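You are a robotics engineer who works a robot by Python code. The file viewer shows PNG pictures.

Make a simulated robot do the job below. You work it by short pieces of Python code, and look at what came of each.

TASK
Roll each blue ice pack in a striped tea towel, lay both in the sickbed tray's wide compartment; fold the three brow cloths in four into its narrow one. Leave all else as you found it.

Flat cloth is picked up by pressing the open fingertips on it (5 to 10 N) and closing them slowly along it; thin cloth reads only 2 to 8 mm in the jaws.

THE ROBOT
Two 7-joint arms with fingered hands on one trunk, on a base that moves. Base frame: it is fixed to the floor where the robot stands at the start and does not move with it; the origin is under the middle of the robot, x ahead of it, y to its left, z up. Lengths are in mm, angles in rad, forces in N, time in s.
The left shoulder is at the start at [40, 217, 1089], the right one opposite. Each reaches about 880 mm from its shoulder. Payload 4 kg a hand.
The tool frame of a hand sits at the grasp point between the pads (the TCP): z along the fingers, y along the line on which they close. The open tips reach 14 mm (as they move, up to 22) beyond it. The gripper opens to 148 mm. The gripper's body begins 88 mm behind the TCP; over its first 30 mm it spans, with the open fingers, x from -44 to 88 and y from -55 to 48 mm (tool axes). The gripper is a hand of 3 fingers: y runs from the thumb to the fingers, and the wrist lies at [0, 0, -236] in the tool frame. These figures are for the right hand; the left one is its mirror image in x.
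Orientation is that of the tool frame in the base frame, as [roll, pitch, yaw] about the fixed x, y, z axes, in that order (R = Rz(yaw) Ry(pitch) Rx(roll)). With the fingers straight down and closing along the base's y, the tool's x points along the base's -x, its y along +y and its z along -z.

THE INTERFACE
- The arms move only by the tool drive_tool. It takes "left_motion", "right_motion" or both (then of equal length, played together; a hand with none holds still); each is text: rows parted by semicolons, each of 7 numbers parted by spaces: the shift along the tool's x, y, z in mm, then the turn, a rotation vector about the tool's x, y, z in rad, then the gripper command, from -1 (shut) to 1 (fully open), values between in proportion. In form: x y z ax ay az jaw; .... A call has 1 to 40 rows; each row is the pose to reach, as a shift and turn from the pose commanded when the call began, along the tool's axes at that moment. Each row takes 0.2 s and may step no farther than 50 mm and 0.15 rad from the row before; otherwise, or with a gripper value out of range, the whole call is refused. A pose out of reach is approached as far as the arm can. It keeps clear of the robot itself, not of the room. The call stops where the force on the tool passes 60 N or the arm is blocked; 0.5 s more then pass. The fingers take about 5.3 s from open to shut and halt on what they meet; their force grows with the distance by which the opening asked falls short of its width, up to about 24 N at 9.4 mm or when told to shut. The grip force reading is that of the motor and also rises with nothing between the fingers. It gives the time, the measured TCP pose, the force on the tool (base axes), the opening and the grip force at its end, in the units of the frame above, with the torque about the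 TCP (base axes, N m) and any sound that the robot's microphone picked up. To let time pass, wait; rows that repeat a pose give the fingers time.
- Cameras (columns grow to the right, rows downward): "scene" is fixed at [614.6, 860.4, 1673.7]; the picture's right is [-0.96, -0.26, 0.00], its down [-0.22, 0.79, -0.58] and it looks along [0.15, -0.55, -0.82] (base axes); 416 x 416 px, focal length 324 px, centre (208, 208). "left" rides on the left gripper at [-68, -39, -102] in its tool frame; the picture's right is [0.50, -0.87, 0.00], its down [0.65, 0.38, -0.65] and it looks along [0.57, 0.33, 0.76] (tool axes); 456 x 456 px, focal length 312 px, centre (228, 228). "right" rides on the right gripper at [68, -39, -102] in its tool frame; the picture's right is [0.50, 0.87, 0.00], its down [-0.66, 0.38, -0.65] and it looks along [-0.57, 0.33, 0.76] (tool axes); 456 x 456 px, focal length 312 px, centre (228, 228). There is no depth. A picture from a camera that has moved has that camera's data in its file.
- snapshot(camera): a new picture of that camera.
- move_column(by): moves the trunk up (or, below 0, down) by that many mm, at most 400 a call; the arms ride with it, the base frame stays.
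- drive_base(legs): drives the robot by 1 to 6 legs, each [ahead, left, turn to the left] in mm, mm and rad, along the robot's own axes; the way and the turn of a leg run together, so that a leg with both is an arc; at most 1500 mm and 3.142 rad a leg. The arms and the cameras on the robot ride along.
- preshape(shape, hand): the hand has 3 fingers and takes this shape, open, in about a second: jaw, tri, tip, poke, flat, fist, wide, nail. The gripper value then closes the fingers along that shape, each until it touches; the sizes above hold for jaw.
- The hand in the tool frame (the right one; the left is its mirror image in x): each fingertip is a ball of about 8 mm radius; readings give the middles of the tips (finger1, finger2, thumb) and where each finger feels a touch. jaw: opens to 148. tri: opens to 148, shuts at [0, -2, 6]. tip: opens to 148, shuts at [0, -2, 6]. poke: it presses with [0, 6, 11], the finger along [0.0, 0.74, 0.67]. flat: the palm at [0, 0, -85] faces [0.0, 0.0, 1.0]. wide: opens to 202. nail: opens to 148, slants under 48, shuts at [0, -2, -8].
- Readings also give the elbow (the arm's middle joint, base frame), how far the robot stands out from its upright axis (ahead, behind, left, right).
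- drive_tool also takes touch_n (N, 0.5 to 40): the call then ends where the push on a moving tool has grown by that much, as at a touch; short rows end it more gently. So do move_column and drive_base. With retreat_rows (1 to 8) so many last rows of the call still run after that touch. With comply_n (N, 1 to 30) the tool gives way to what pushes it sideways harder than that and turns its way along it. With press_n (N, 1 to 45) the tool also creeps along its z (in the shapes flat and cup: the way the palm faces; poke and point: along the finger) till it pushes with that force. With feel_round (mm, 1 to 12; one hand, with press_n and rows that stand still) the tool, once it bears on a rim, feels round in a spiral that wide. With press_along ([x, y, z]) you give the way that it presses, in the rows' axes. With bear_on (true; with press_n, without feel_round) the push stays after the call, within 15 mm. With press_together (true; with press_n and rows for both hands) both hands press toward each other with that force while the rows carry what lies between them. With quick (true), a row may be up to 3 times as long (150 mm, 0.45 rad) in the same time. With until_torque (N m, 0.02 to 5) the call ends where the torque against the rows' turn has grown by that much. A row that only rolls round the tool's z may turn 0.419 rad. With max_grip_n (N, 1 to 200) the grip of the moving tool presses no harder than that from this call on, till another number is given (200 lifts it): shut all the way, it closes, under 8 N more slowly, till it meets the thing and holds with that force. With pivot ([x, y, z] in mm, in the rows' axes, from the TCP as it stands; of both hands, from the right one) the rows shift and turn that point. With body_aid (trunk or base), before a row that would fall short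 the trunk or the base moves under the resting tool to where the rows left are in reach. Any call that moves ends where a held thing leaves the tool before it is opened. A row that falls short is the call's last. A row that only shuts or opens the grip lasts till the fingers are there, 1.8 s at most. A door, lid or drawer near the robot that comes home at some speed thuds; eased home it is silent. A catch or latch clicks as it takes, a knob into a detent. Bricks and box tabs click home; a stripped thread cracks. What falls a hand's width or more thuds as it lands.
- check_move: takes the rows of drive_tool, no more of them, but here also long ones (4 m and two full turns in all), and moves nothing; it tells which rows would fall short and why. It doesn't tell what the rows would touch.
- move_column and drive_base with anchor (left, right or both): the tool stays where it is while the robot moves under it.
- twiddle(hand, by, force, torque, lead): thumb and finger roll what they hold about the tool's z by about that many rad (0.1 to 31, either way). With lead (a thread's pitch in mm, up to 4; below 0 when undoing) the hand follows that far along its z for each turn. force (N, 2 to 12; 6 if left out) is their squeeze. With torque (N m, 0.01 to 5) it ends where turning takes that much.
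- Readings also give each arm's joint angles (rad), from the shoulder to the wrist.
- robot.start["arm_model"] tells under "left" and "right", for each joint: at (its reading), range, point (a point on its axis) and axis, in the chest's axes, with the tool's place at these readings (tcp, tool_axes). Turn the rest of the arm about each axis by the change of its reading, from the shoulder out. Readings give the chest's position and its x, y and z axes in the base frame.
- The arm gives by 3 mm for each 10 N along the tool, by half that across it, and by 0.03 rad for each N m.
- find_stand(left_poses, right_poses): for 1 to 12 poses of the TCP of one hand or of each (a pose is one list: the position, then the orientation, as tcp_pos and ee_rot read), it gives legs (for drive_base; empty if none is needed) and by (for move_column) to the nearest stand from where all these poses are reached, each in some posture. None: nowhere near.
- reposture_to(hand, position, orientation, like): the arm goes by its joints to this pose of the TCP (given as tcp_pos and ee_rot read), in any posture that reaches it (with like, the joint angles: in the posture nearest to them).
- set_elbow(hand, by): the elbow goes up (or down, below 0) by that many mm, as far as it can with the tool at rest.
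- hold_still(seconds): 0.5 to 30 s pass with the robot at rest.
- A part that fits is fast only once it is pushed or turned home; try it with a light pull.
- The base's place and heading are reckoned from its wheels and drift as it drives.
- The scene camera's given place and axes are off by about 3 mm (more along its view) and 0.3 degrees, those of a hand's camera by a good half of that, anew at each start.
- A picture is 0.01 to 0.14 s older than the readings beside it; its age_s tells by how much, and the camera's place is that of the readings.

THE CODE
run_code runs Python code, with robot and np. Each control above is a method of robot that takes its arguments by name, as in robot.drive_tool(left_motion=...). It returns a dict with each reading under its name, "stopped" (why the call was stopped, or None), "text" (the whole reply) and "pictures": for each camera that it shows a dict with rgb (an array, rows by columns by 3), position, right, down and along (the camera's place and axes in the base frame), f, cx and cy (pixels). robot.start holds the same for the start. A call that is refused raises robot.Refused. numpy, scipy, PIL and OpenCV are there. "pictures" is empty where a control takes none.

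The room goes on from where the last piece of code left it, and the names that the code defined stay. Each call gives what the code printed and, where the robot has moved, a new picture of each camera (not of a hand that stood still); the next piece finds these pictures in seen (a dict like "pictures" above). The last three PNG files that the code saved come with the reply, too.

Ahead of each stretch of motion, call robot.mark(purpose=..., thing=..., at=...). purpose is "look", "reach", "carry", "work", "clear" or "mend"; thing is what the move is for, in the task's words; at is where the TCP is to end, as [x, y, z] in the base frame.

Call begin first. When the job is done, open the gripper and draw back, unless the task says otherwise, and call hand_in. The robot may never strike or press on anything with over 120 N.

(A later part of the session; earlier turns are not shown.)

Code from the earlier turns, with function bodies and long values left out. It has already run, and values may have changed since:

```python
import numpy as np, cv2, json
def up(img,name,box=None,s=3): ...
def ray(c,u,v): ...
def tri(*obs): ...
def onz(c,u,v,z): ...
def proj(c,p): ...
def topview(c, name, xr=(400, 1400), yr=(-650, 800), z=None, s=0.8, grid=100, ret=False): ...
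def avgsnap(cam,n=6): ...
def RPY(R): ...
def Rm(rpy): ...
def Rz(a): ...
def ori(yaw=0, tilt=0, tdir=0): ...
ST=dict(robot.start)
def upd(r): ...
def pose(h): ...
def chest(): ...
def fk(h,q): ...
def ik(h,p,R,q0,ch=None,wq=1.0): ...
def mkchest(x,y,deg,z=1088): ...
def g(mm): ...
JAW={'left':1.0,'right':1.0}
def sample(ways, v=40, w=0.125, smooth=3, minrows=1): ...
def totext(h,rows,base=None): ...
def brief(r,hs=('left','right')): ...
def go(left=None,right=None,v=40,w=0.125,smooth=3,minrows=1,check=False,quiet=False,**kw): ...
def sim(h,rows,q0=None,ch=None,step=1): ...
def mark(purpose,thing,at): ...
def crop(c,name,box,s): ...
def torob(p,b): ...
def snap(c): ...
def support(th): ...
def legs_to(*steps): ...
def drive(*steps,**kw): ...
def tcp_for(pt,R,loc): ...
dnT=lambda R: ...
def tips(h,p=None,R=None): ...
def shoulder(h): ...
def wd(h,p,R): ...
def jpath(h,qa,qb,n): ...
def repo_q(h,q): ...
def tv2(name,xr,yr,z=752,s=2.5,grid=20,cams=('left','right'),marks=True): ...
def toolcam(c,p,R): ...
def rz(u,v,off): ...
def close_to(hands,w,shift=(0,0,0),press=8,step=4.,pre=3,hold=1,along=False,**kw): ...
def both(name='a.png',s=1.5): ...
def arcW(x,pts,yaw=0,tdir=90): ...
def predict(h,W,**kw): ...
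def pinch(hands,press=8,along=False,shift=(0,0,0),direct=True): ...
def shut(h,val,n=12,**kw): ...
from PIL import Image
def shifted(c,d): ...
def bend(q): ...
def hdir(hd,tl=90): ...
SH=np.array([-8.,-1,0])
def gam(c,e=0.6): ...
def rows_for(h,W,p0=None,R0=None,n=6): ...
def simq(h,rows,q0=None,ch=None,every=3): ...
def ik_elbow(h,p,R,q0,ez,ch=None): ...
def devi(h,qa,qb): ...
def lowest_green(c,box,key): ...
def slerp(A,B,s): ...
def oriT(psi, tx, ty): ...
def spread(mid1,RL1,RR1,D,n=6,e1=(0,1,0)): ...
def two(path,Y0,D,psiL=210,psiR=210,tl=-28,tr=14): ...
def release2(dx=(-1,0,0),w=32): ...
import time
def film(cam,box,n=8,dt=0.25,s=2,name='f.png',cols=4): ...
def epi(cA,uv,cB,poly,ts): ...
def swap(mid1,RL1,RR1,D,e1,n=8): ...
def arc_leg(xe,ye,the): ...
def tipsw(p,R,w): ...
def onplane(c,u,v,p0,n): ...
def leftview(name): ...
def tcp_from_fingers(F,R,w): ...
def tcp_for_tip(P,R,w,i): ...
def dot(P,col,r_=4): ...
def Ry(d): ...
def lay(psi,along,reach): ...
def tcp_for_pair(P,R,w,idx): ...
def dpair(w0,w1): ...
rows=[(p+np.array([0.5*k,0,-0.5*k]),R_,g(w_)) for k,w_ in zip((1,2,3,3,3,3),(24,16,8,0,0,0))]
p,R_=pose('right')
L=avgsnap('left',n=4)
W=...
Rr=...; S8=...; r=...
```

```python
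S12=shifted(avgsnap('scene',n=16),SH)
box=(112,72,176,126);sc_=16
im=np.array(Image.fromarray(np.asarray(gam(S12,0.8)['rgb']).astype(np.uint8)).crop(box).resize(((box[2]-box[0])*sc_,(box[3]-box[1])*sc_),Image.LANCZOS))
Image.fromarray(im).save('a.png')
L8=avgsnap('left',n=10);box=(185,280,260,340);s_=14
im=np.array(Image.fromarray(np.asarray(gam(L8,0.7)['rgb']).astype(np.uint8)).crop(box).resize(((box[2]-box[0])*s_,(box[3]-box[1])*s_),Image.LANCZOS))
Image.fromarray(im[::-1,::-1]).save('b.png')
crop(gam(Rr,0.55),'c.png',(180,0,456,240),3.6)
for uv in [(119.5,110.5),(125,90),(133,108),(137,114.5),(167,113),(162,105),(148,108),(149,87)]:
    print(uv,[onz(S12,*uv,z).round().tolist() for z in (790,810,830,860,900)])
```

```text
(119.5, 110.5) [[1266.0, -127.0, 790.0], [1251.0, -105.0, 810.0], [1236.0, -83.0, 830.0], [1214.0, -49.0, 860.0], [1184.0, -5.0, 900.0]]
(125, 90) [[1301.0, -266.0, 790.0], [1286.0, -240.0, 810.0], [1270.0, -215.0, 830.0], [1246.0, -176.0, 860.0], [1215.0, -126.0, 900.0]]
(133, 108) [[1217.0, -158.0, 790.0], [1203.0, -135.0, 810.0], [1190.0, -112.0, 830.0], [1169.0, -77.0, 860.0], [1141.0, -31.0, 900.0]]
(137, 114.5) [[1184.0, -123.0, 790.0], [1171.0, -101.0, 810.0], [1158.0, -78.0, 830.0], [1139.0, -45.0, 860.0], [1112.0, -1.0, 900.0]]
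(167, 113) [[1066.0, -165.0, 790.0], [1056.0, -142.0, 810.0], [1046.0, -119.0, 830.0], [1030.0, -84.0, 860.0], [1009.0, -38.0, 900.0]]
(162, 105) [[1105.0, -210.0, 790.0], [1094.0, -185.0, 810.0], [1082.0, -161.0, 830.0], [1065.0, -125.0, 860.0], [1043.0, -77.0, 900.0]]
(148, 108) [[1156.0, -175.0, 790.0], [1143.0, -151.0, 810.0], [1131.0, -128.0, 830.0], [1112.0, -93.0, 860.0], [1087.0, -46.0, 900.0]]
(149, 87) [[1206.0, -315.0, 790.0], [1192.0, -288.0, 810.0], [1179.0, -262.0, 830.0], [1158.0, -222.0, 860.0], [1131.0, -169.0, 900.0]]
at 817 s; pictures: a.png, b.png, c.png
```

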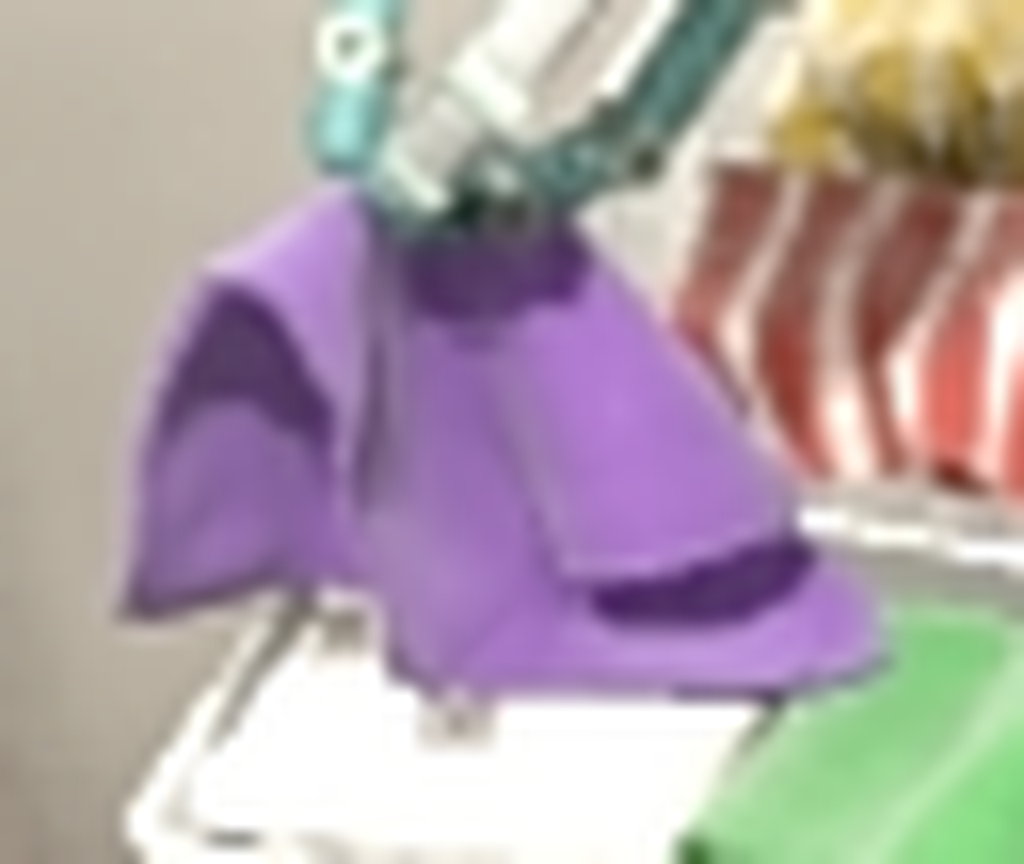

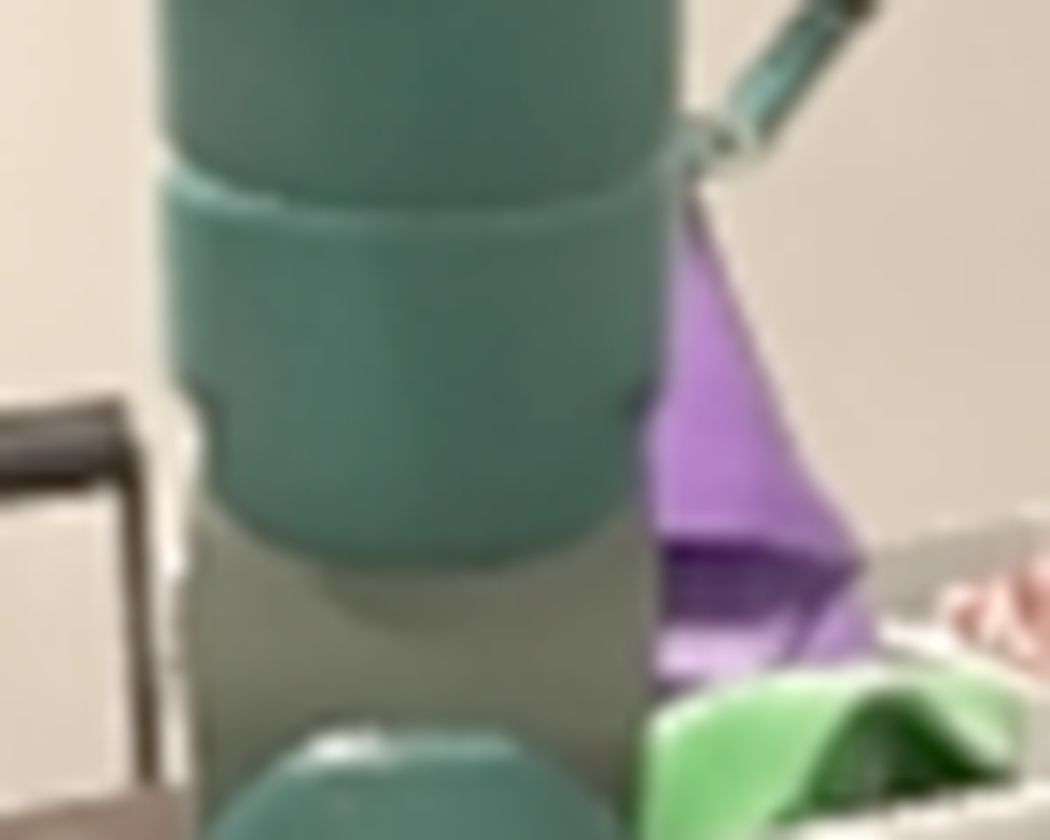

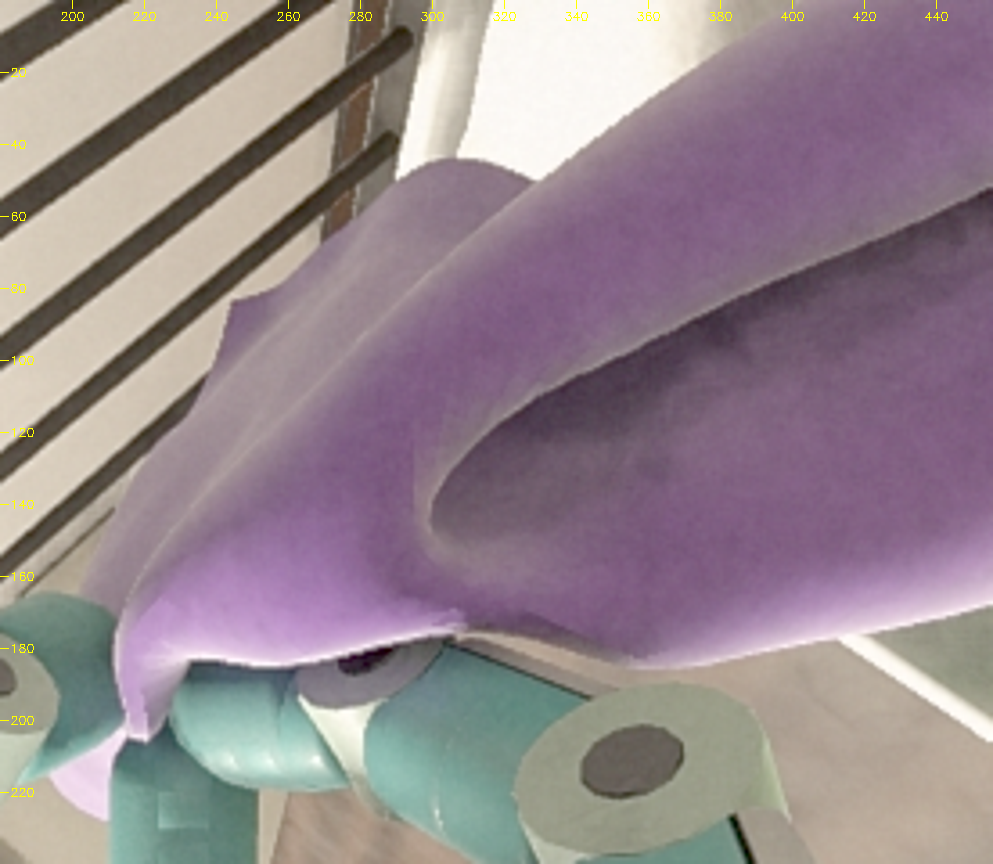

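```python
W=[((1140,-148,975),lay(60,30,33),-1),((1060,-148,1015),lay(60,30,15),-1),((900,-80,1020),ori(105,28,130),-1),((780,20,1000),ori(148,25,178),-1)]
q=simq('right',rows_for('right',W),every=4)
r=go(right=W,v=25,w=0.1,check=True)
if 'every row is in reach' in r['text']:
    mark('mend','purple brow cloth',W[-1][0])
    r=go(right=W,v=25,w=0.1);print(ST['right_fingertips'],ST['right_joint angles'])
    Rr=snap('right');crop(gam(Rr,0.8),'b.png',(0,0,456,456),2)
    S8=shifted(avgsnap('scene',n=8),SH);crop(S8,'c.png',(170,80,280,190),9)
    L=avgsnap('left',n=4);crop(L,'a.png',(150,240,290,380),6)
```

```text
[1156.0, -148.0, 952.0] err 0.0 [1.91, 1.44, -1.76, 0.79, -1.65, 1.1, 0.4] elbow [768.0, -352.0, 1079.0]
[1033.0, -137.0, 1016.0] err 0.0 [2.27, 1.41, -1.81, 0.89, -2.03, 1.93, 0.3] elbow [764.0, -355.0, 1110.0]
[927.0, -91.0, 1019.0] err 0.0 [2.29, 1.35, -1.91, 1.03, -1.98, 2.28, -0.09] elbow [767.0, -337.0, 1123.0]
[840.0, -30.0, 1010.0] err 0.0 [2.2, 1.21, -1.94, 1.18, -1.86, 2.36, -0.35] elbow [771.0, -290.0, 1141.0]
[780.0, 20.0, 1000.0] err 0.0 [2.12, 1.05, -1.95, 1.26, -1.79, 2.35, -0.52] elbow [769.0, -234.0, 1157.0]
24 rows: every row is in reach
right fingertips at the last pose, as now bent (base frame): [[781.0, 11.0, 997.0], [774.0, 17.0, 1001.0], [784.0, 30.0, 994.0]]
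t 823.2 stopped: None
  right [779.4, 18.5, 1000.7] [2.915, 0.374, -0.599] F [1.0, 0.8, 1.1] w 11.7 gf 11.7 elb [767.0, -238.0, 1154.0]
   > right joints allow a turn about the tool's z of: [3.665, -2.443]
   > stops so far: 2
[[5.3, 5.5, 2.9], [-6.7, 3.6, 3.6], [-0.4, -11.6, 4.9]] [2.11, 1.079, -1.909, 1.281, -1.831, 2.379, -0.531]
at 824 s; pictures: scene, right, b.png, c.png, a.png
```

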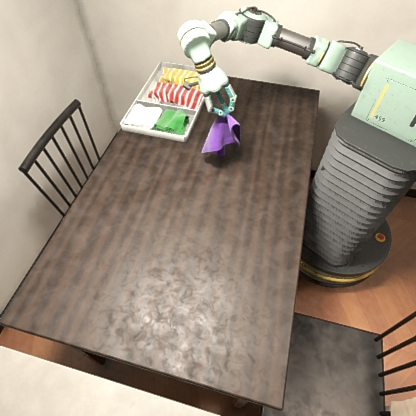

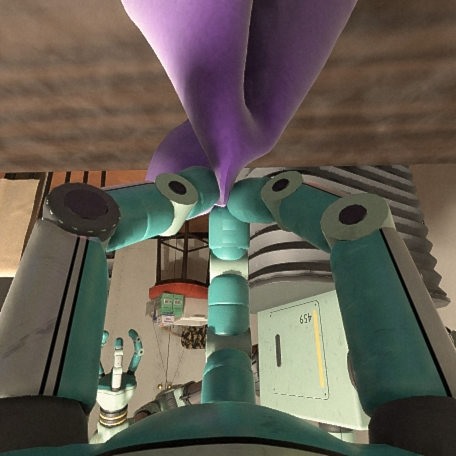

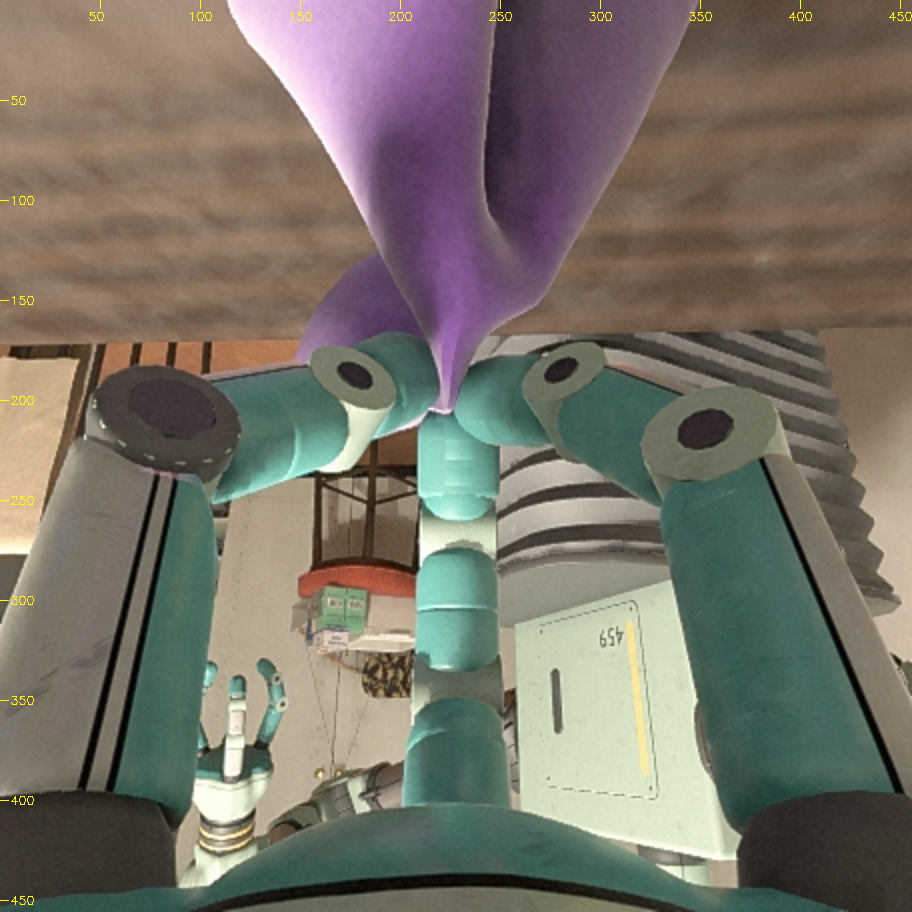

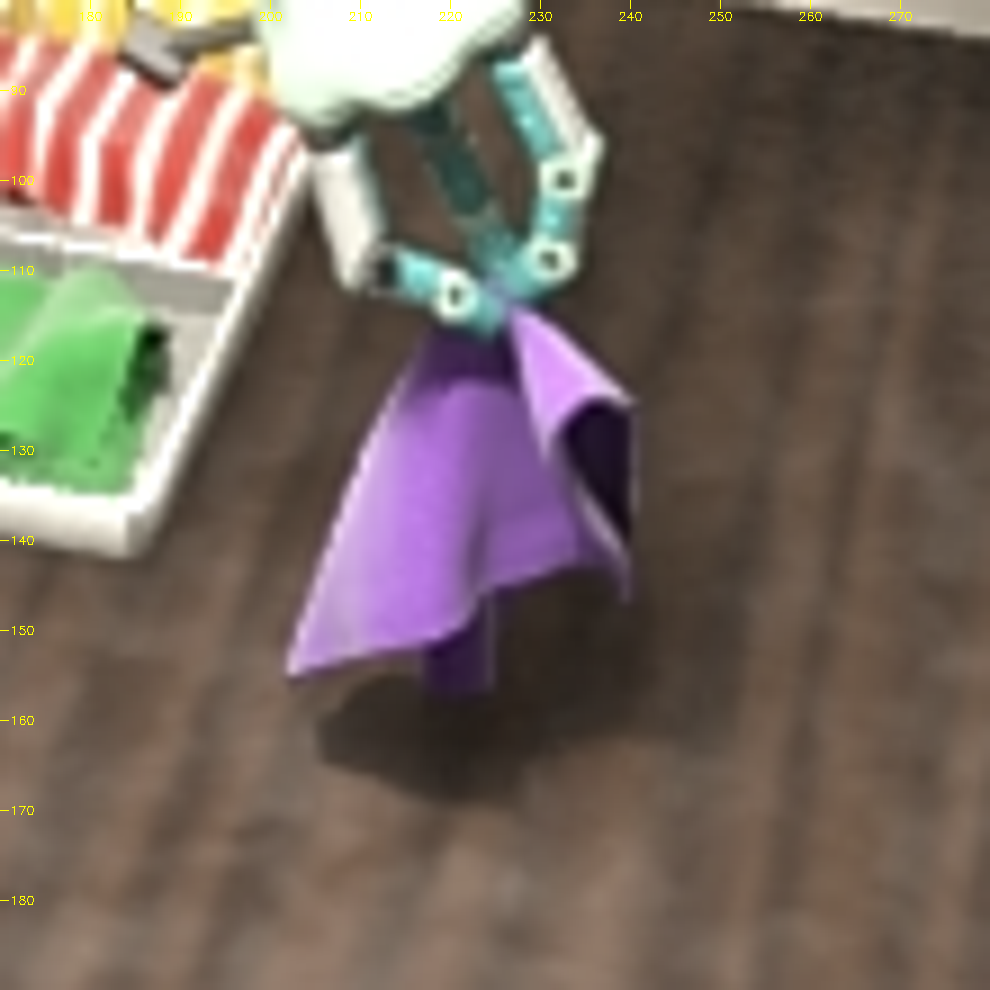

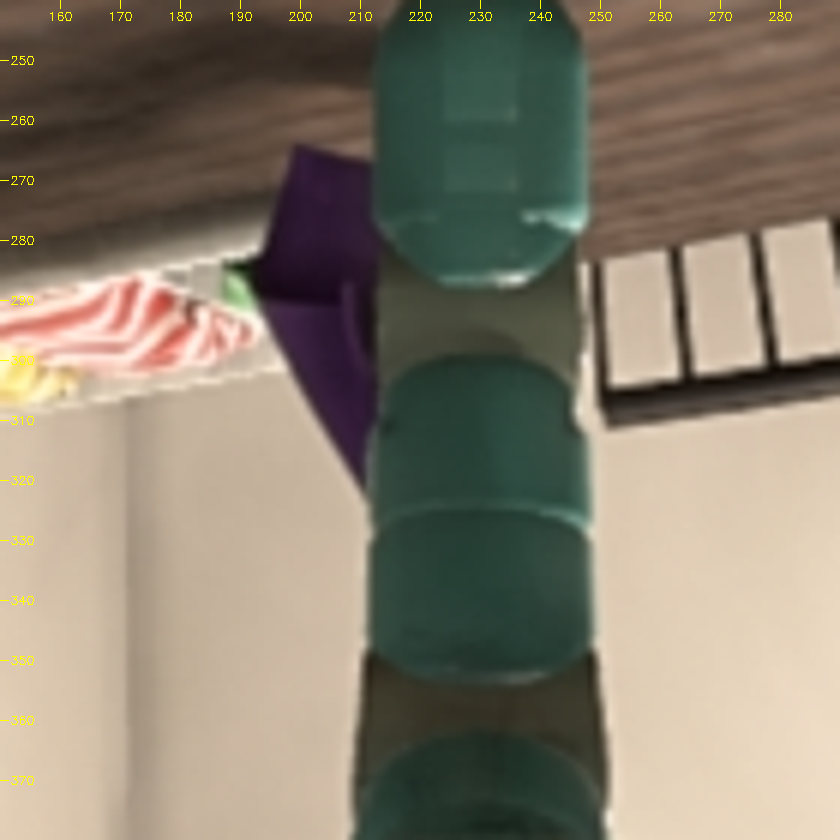

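```python
import linecache,re
ks=sorted([k for k in linecache.cache if re.match(r'code\d+$',k)],key=lambda s:int(s[4:]))
print(len(ks),ks[:3],ks[-3:])
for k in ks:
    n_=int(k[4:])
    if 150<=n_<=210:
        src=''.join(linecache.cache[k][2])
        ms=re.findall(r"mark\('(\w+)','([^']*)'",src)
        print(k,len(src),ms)
```

```text
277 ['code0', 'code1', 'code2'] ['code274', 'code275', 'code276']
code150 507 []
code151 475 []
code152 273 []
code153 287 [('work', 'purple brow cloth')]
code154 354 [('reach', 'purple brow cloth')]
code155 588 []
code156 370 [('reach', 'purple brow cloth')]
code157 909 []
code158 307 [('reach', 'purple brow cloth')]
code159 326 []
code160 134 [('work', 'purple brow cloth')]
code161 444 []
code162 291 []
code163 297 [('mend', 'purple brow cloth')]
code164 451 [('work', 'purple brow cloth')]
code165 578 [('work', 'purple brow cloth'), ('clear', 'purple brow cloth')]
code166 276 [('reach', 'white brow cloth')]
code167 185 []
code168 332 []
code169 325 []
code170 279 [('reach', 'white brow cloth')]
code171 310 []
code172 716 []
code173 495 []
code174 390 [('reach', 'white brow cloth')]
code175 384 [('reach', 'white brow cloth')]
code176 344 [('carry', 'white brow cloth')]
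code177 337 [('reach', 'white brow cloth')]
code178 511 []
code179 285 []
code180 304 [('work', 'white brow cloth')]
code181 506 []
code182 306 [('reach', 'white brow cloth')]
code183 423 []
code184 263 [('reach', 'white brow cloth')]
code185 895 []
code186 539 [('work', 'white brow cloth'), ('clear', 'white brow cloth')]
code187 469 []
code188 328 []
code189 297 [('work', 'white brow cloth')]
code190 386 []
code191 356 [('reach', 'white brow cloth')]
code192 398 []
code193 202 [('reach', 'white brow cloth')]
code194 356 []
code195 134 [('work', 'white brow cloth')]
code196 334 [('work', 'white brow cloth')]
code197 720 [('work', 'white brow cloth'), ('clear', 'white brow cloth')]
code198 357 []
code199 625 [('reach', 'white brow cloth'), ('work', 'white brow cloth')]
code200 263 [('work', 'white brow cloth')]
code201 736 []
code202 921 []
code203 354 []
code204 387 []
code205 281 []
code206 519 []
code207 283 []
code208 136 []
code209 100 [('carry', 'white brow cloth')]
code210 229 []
at 824 s; pictures: none, as the robot has not moved
```

```python
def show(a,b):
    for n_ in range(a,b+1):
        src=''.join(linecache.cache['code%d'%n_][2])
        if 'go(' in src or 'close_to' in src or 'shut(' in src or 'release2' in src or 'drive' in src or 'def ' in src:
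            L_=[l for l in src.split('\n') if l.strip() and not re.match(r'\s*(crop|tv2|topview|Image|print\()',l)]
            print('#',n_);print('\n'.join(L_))
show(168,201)
```

```text
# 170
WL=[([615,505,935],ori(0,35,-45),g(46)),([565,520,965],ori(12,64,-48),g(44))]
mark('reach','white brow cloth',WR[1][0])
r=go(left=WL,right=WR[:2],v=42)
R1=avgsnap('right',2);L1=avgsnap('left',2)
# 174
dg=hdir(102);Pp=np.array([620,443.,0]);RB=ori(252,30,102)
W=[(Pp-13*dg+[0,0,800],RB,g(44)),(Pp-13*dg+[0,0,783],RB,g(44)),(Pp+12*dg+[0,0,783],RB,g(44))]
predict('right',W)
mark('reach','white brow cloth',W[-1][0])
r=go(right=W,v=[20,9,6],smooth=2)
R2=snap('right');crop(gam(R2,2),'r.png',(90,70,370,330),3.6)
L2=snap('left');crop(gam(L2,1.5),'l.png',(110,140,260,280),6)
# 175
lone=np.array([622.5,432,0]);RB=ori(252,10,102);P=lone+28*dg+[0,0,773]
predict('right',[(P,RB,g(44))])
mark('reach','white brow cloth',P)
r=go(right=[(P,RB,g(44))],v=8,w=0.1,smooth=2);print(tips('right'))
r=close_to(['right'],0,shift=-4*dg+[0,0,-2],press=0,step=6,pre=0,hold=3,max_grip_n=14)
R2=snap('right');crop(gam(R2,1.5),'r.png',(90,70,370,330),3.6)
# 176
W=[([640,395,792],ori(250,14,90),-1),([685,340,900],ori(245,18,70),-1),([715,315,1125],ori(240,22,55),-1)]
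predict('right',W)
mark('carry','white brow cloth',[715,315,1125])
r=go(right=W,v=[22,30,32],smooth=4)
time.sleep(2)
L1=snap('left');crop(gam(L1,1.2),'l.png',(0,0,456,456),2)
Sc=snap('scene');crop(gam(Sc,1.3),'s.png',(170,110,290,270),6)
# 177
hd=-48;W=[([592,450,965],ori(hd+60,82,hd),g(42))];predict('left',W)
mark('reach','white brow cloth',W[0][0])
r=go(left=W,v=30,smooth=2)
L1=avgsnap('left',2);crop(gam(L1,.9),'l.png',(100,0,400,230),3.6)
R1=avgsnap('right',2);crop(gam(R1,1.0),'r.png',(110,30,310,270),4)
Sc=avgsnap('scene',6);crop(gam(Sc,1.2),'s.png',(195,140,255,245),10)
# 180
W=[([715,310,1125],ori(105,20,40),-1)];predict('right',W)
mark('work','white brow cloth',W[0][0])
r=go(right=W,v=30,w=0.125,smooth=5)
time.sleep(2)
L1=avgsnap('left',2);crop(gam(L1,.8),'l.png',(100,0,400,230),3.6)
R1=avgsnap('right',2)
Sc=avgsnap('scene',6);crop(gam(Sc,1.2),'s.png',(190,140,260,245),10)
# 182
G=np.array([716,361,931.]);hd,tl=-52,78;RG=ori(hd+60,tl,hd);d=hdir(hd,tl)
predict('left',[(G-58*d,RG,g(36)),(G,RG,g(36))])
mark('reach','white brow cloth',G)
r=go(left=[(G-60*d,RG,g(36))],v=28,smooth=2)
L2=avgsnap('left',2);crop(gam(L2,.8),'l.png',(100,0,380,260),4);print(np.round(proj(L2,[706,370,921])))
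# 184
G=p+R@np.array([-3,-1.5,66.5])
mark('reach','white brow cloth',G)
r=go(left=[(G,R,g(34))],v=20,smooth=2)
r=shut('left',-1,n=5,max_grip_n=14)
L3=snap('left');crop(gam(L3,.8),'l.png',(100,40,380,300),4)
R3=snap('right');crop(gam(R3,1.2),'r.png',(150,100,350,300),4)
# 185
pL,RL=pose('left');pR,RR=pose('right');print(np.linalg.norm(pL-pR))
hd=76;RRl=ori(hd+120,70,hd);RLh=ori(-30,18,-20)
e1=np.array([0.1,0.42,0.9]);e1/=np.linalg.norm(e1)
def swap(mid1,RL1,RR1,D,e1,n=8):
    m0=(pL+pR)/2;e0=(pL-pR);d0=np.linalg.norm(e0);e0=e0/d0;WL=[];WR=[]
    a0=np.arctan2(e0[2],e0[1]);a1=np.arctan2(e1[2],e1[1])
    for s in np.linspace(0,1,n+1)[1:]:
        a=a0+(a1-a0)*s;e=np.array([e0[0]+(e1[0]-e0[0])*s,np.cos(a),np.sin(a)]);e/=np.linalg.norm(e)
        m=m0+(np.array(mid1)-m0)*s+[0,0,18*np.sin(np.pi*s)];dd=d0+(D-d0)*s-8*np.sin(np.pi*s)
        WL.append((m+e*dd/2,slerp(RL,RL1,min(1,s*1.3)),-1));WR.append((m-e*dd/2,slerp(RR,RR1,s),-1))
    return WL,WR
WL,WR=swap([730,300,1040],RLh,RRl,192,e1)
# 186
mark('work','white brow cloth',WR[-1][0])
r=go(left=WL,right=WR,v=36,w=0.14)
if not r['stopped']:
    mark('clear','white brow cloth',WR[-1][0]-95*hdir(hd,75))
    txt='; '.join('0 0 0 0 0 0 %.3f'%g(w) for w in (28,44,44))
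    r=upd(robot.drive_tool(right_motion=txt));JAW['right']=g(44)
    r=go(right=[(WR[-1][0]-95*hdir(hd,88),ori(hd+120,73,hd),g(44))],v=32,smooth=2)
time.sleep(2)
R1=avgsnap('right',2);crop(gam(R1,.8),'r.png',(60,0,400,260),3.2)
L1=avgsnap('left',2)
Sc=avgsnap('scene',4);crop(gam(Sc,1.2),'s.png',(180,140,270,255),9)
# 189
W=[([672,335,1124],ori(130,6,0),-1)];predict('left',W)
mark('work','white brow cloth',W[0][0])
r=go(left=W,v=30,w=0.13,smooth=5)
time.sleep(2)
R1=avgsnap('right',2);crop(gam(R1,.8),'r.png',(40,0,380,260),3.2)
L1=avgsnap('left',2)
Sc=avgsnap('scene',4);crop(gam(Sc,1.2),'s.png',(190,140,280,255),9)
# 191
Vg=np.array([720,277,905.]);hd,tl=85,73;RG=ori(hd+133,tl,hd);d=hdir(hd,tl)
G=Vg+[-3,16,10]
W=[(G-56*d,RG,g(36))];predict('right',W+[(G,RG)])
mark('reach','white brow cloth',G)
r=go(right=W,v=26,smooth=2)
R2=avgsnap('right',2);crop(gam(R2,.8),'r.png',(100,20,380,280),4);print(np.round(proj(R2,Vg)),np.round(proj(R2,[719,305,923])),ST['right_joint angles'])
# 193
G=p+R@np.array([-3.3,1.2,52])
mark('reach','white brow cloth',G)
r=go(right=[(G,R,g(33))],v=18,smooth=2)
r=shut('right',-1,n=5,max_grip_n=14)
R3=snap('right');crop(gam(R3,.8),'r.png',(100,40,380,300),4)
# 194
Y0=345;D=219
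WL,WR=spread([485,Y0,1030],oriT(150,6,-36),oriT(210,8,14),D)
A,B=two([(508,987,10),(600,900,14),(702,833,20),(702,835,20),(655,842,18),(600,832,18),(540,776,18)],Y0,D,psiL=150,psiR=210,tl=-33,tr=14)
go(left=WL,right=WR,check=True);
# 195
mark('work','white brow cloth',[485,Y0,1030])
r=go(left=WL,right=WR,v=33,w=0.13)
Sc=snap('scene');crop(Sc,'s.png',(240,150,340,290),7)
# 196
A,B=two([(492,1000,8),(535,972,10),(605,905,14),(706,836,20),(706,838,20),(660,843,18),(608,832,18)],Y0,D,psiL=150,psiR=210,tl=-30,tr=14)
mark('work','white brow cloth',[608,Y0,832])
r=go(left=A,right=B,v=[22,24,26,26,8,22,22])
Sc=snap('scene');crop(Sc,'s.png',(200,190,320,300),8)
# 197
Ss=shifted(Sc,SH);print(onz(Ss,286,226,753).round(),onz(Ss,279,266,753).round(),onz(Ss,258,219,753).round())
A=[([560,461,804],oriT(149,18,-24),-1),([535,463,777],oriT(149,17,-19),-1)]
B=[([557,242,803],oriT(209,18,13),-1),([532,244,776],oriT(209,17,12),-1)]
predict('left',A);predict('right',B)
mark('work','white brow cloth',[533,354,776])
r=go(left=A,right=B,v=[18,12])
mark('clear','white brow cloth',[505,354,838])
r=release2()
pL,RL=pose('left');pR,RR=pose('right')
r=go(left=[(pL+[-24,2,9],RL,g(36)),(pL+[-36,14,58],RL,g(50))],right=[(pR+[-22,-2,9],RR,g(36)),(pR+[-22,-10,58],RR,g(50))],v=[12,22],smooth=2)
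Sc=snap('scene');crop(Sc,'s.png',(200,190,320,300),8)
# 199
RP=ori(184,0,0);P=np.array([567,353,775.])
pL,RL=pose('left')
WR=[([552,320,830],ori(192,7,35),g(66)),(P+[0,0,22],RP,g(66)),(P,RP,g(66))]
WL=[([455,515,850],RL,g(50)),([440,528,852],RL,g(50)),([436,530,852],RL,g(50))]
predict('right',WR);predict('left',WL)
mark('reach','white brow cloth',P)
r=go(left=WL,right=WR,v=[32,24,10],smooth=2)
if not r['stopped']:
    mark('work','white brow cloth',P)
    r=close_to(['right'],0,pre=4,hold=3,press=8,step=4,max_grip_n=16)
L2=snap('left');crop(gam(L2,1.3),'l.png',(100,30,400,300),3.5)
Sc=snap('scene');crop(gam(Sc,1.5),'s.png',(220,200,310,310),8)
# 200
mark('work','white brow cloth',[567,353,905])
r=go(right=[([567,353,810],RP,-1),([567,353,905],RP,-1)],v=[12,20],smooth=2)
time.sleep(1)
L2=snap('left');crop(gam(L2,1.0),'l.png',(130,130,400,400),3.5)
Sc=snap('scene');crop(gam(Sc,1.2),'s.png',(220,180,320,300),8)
at 824 s; pictures: none, as the robot has not moved
```

```python
print(ST['robot x, y, heading'],ST['chest position'])
x,y,th=ST['robot x, y, heading']
q=np.array(ST['right_joint angles']);p,R=pose('right')
for xx,yy,t in [(195,-178,62),(178,-170,62),(178,-170,50),(178,-170,37),(178,-170,24)]:
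    ch=mkchest(xx,yy,t,1061);q,e,pts_=ik('right',p,R,q,ch);print(t,round(e,1),q.round(2).tolist(),pts_[3].round().tolist())
W=[((750,60,1080),ori(140,12,100)),((715,100,1140),ori(130,20,40))]
q=simq('right',rows_for('right',W),q,ch,every=2)
print(legs_to((178,-170),(np.radians(24),)))
```

```text
[207.6, -184.9, 1.09] [204.9, -181.3, 1060.5]
62 0.0 [2.11, 1.07, -1.93, 1.24, -1.84, 2.39, -0.58] [760.0, -231.0, 1155.0]
62 0.0 [2.13, 1.06, -1.98, 1.17, -1.87, 2.43, -0.68] [742.0, -222.0, 1158.0]
50 0.0 [1.99, 0.71, -1.94, 0.9, -1.8, 2.42, -0.82] [713.0, -206.0, 1171.0]
37 3.9 [1.87, 0.15, -2.33, 0.2, -1.79, 2.83, -1.54] [644.0, -132.0, 1149.0]
24 43.6 [1.84, -0.07, -1.99, 0.19, -1.89, 2.65, -1.36] [605.0, -161.0, 1147.0]
[770.0, 32.0, 1027.0] err 24.0 [1.89, -0.09, -1.88, 0.19, -1.91, 2.53, -1.18] elbow [595.0, -155.0, 1167.0]
[750.0, 60.0, 1080.0] err 0.0 [1.99, 0.02, -1.61, 0.6, -1.93, 2.17, -0.57] elbow [600.0, -196.0, 1212.0]
[715.0, 100.0, 1140.0] err 0.0 [2.11, -0.0, -1.53, 0.87, -2.07, 2.04, -0.06] elbow [577.0, -197.0, 1250.0]
  at 178 -170 1.09 clear of table 71
  at 178 -170 0.419 clear of table 42
[[np.float64(-0.5), np.float64(33.1), 0], [0, 0, np.float64(-0.6711)]]
at 824 s; pictures: none, as the robot has not moved
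```

```python
import inspect
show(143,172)
for h in ('left','right'): print(h,ST[h+'_tcp_pos'],ST[h+'_ee_rot'],ST[h+'_joint angles'],ST[h+'_width'],ST[h+'_elbow'],ST[h+'_shape'])
print(ST['robot x, y, heading'],ST['chest position'])
Sc=avgsnap('scene',4);crop(gam(Sc,1.2),'s.png',(0,0,416,416),2.4)
R1=snap('right');crop(gam(R1,1.2),'r.png',(0,0,456,456),2)
```

```text
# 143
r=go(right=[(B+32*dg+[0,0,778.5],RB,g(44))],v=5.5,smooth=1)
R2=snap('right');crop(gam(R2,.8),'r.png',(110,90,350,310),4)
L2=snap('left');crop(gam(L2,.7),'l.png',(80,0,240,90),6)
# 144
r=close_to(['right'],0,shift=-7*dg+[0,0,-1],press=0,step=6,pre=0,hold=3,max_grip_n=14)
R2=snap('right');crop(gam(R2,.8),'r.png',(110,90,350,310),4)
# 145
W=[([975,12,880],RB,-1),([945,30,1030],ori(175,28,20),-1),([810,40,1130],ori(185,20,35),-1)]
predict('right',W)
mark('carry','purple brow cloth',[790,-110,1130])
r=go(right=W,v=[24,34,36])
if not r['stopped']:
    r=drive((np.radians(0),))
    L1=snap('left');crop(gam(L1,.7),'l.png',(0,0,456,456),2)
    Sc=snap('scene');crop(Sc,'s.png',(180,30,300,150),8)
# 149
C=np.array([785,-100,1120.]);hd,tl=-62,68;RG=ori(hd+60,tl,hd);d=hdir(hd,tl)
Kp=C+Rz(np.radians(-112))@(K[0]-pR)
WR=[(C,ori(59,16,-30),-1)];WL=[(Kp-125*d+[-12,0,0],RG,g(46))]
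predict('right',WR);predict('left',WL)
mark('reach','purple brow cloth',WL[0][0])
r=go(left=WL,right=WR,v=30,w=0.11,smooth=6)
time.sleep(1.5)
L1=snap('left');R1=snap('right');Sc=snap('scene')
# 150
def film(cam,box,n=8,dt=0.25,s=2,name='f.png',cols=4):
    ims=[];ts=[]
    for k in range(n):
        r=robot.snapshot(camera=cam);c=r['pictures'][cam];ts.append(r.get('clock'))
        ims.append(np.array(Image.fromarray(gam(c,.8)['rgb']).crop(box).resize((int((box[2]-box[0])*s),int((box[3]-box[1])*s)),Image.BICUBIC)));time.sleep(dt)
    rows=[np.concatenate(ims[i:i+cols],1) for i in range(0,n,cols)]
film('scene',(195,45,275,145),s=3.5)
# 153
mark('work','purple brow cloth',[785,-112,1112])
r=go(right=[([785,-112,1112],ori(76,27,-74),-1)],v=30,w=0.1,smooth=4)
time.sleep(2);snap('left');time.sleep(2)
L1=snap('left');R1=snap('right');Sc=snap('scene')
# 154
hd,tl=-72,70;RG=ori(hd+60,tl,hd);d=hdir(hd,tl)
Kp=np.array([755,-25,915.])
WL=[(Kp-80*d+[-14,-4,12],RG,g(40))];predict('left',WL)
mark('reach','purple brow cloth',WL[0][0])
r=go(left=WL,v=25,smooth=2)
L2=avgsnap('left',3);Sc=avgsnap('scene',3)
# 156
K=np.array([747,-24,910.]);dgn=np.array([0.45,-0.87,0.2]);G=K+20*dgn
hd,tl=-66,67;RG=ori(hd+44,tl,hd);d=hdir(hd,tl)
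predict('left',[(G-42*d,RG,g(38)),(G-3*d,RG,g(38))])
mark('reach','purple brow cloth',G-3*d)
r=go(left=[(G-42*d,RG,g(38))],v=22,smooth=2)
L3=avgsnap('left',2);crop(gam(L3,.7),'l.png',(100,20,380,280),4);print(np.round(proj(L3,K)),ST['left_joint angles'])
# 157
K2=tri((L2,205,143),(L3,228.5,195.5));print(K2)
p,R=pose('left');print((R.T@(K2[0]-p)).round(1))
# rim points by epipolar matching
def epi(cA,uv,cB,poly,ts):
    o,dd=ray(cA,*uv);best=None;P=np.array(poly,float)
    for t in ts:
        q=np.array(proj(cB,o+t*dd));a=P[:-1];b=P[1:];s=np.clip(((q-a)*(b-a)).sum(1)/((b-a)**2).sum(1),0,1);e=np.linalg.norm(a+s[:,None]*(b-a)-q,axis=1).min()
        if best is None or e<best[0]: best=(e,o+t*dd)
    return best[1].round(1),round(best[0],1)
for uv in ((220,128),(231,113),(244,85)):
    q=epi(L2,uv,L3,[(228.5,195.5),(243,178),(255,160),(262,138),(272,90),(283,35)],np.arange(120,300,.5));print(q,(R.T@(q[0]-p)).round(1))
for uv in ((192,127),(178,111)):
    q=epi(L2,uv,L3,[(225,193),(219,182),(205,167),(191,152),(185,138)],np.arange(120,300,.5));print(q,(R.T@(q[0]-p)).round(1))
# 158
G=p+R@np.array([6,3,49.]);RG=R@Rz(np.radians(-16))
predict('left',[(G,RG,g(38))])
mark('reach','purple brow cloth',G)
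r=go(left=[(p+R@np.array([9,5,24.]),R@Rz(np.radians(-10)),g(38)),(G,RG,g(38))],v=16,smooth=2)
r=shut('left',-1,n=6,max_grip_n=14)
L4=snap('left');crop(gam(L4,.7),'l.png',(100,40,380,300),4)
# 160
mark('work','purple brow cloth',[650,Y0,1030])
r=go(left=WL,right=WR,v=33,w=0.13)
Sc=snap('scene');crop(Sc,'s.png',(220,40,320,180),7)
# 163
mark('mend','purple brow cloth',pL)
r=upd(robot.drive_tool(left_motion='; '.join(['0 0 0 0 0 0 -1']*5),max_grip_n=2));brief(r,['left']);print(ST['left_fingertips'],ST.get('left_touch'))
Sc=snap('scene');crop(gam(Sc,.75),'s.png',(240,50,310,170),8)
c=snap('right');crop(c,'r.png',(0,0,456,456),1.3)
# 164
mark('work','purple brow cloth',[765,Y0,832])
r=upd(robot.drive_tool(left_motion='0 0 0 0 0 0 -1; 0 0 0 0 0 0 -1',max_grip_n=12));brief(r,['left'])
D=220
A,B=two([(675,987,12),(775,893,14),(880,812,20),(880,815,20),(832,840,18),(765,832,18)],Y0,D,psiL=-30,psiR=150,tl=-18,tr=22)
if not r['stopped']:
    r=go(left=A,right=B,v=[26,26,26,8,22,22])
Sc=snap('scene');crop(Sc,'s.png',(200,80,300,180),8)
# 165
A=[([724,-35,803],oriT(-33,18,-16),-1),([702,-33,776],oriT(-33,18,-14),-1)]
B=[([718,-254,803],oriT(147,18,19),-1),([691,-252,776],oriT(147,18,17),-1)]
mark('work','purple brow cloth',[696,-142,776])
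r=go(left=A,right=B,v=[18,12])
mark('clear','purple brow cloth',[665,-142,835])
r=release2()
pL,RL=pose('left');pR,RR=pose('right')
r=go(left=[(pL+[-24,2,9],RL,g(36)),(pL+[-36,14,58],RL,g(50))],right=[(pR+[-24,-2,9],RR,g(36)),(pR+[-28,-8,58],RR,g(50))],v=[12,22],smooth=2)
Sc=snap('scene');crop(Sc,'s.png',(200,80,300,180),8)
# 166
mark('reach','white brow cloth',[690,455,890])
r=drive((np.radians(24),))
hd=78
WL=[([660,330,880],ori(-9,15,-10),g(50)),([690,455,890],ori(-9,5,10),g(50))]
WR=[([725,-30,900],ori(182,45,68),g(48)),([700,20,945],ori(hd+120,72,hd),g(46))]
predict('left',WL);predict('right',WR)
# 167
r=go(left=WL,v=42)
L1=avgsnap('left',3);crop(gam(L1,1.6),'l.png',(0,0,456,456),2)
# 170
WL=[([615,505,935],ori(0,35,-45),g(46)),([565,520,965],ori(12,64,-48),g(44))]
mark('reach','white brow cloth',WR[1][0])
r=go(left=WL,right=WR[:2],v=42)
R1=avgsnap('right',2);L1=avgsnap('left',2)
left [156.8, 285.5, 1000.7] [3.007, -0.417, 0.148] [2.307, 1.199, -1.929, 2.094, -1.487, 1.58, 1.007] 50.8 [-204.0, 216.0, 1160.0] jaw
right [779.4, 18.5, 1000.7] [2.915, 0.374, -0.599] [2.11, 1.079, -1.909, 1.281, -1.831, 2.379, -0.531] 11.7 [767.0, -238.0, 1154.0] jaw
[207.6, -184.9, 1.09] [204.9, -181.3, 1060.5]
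at 827 s; pictures: s.png, r.png
```

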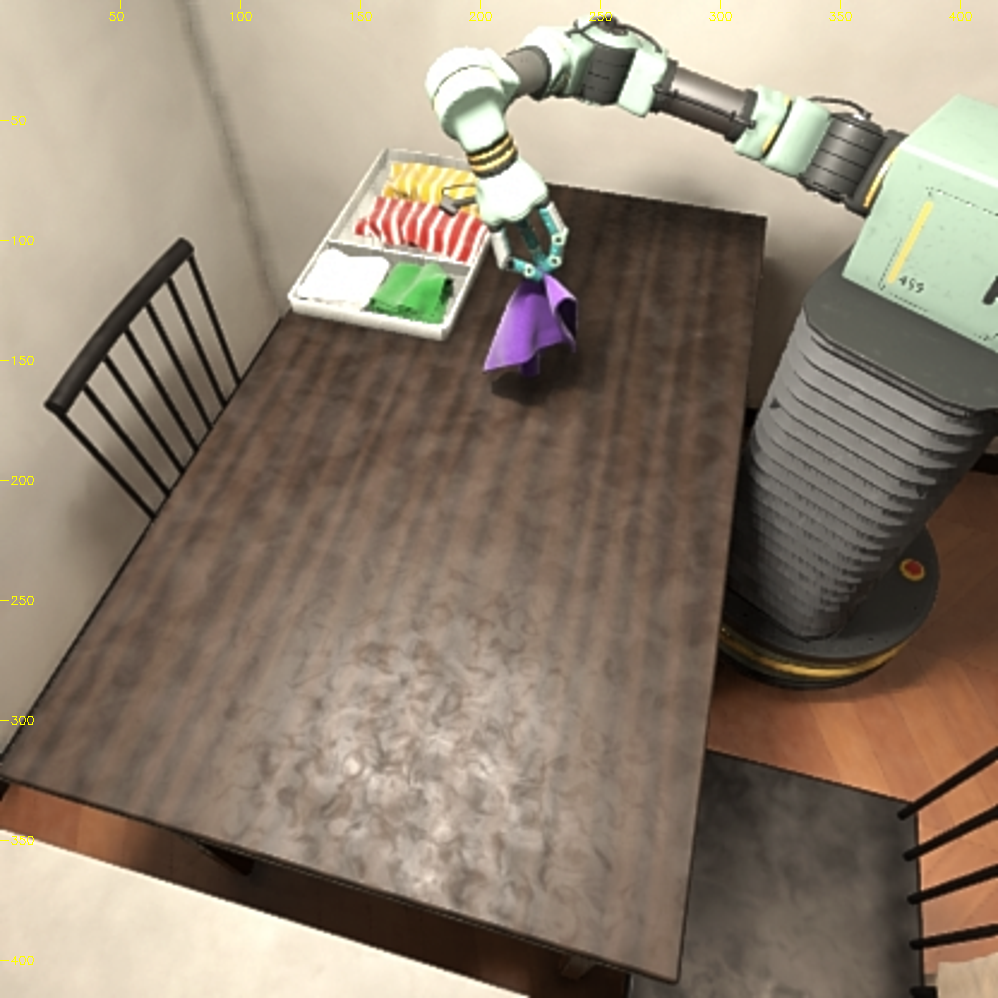

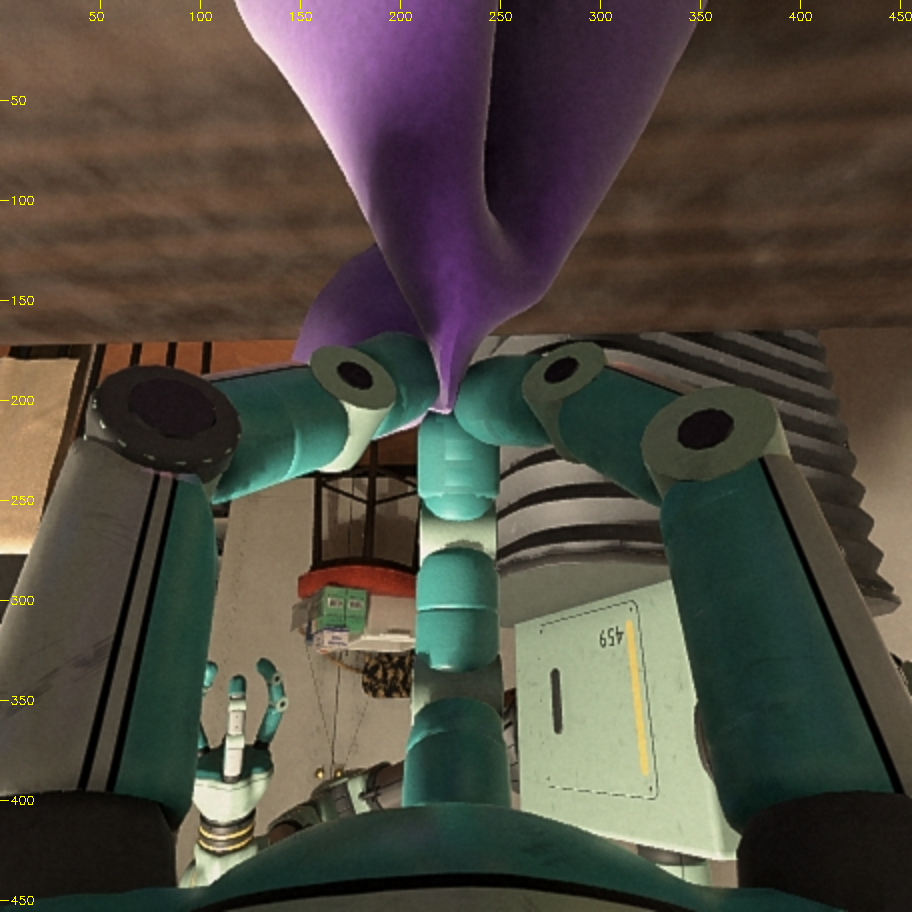

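```python
W=[([752,58,1075],ori(140,10,110),-1),([715,100,1140],ori(130,20,40),-1)]
predict('right',W)
go(right=W,check=True)
q=simq('right',rows_for('right',W),every=0)
for x,hd in ((200,62.5),(180,62.5),(178,50),(178,37),(178,24)):
    ch=mkchest(x,-175,hd,1061);q,e,pts=ik('right',W[-1][0],W[-1][1],q,ch);print(x,hd,round(e,1),q.round(2),pts[3].round())
print(ST['stands out'] if 'stands out' in ST else [k for k in ST if 'stand' in k])
print(legs_to((178,-170),(np.radians(24),)))
```

```text
right elbow end [ 727. -195. 1246.] min z [ 769. -237. 1155.] min y [ 765. -240. 1171.] max y -195.0 err 0.0 q [2.35, 0.83, -1.74, 1.64, -2.18, 2.29, 0.33]
9 rows: every row is in reach
right fingertips at the last pose, as now bent (base frame): [[715.0, 93.0, 1136.0], [710.0, 103.0, 1136.0], [726.0, 108.0, 1140.0]]
200 62.5 0.0 [ 2.37  0.86 -1.75  1.67 -2.18  2.3   0.31] [ 726. -195. 1244.]
180 62.5 0.0 [ 2.37  0.88 -1.77  1.62 -2.19  2.29  0.26] [ 708. -198. 1241.]
178 50 0.0 [ 2.22  0.61 -1.66  1.43 -2.13  2.16  0.23] [ 675. -208. 1252.]
178 37 0.0 [ 2.15  0.31 -1.6   1.18 -2.08  2.07  0.12] [ 630. -210. 1256.]
178 24 0.0 [ 2.12 -0.02 -1.56  0.84 -2.03  2.02 -0.06] [ 572. -196. 1252.]
[550.0, 280.0, 620.0, 590.0]
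  at 178 -170 1.09 clear of table 71
  at 178 -170 0.419 clear of table 42
[[np.float64(-0.5), np.float64(33.1), 0], [0, 0, np.float64(-0.6711)]]
at 828 s; pictures: scene
```

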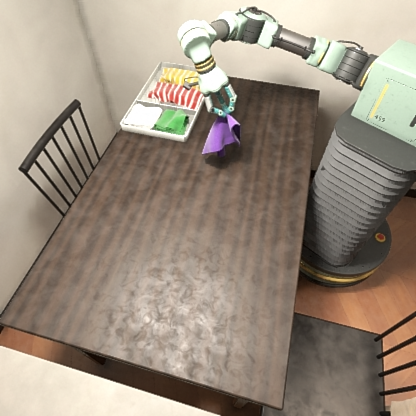

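```python
mark('mend','purple brow cloth',[715,100,1140])
r=go(right=W,v=30,w=0.11,smooth=3)
if not r['stopped']:
    r=drive((178,-170),(np.radians(24),),anchor='right')
time.sleep(1.5)
Sc=avgsnap('scene',4);crop(gam(Sc,1.0),'s.png',(180,70,300,200),7)
R1=snap('right');L1=snap('left');crop(gam(L1,1.0),'l.png',(0,0,456,456),2)
for h in ('left','right'): print(h,ST[h+'_tcp_pos'],ST[h+'_ee_rot'],ST[h+'_joint angles'],ST[h+'_width'],ST[h+'_elbow'])
```

```text
t 831.4 stopped: None
  right [715.3, 100.5, 1140.4] [-2.794, 0.004, -0.869] F [-0.2, -1.0, -0.9] w 11.2 gf 12.1 elb [725.0, -199.0, 1247.0]
   > right joints allow a turn about the tool's z of: [2.967, -3.491]
   > stops so far: 2
  at 178 -170 1.09 clear of table 71
  at 178 -170 0.419 clear of table 42
t 838.3 stopped: None
  left [433.6, 225.5, 1000.4] [3.007, -0.417, -0.534] F [0.5, 0.5, 0.1] w 50.8 gf 0.0 elb [110.0, 398.0, 1161.0]
  right [719.9, 94.6, 1140.1] [-2.796, 0.0, -0.883] F [-0.1, -0.9, -0.5] w 11.2 gf 12.1 elb [567.0, -203.0, 1258.0]
   > stops so far: 2
[171.4, -164.8, 0.404] [176.8, -165.9, 1060.5]
left [433.6, 225.5, 1000.4] [3.007, -0.417, -0.534] [2.309, 1.197, -1.929, 2.096, -1.487, 1.58, 1.012] 50.8 [110.0, 398.0, 1161.0]
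right [719.9, 94.6, 1140.1] [-2.796, 0.0, -0.883] [2.14, -0.002, -1.593, 0.848, -1.979, 2.0, -0.061] 11.2 [567.0, -203.0, 1258.0]
at 840 s; pictures: scene, right, left, s.png, l.png
```

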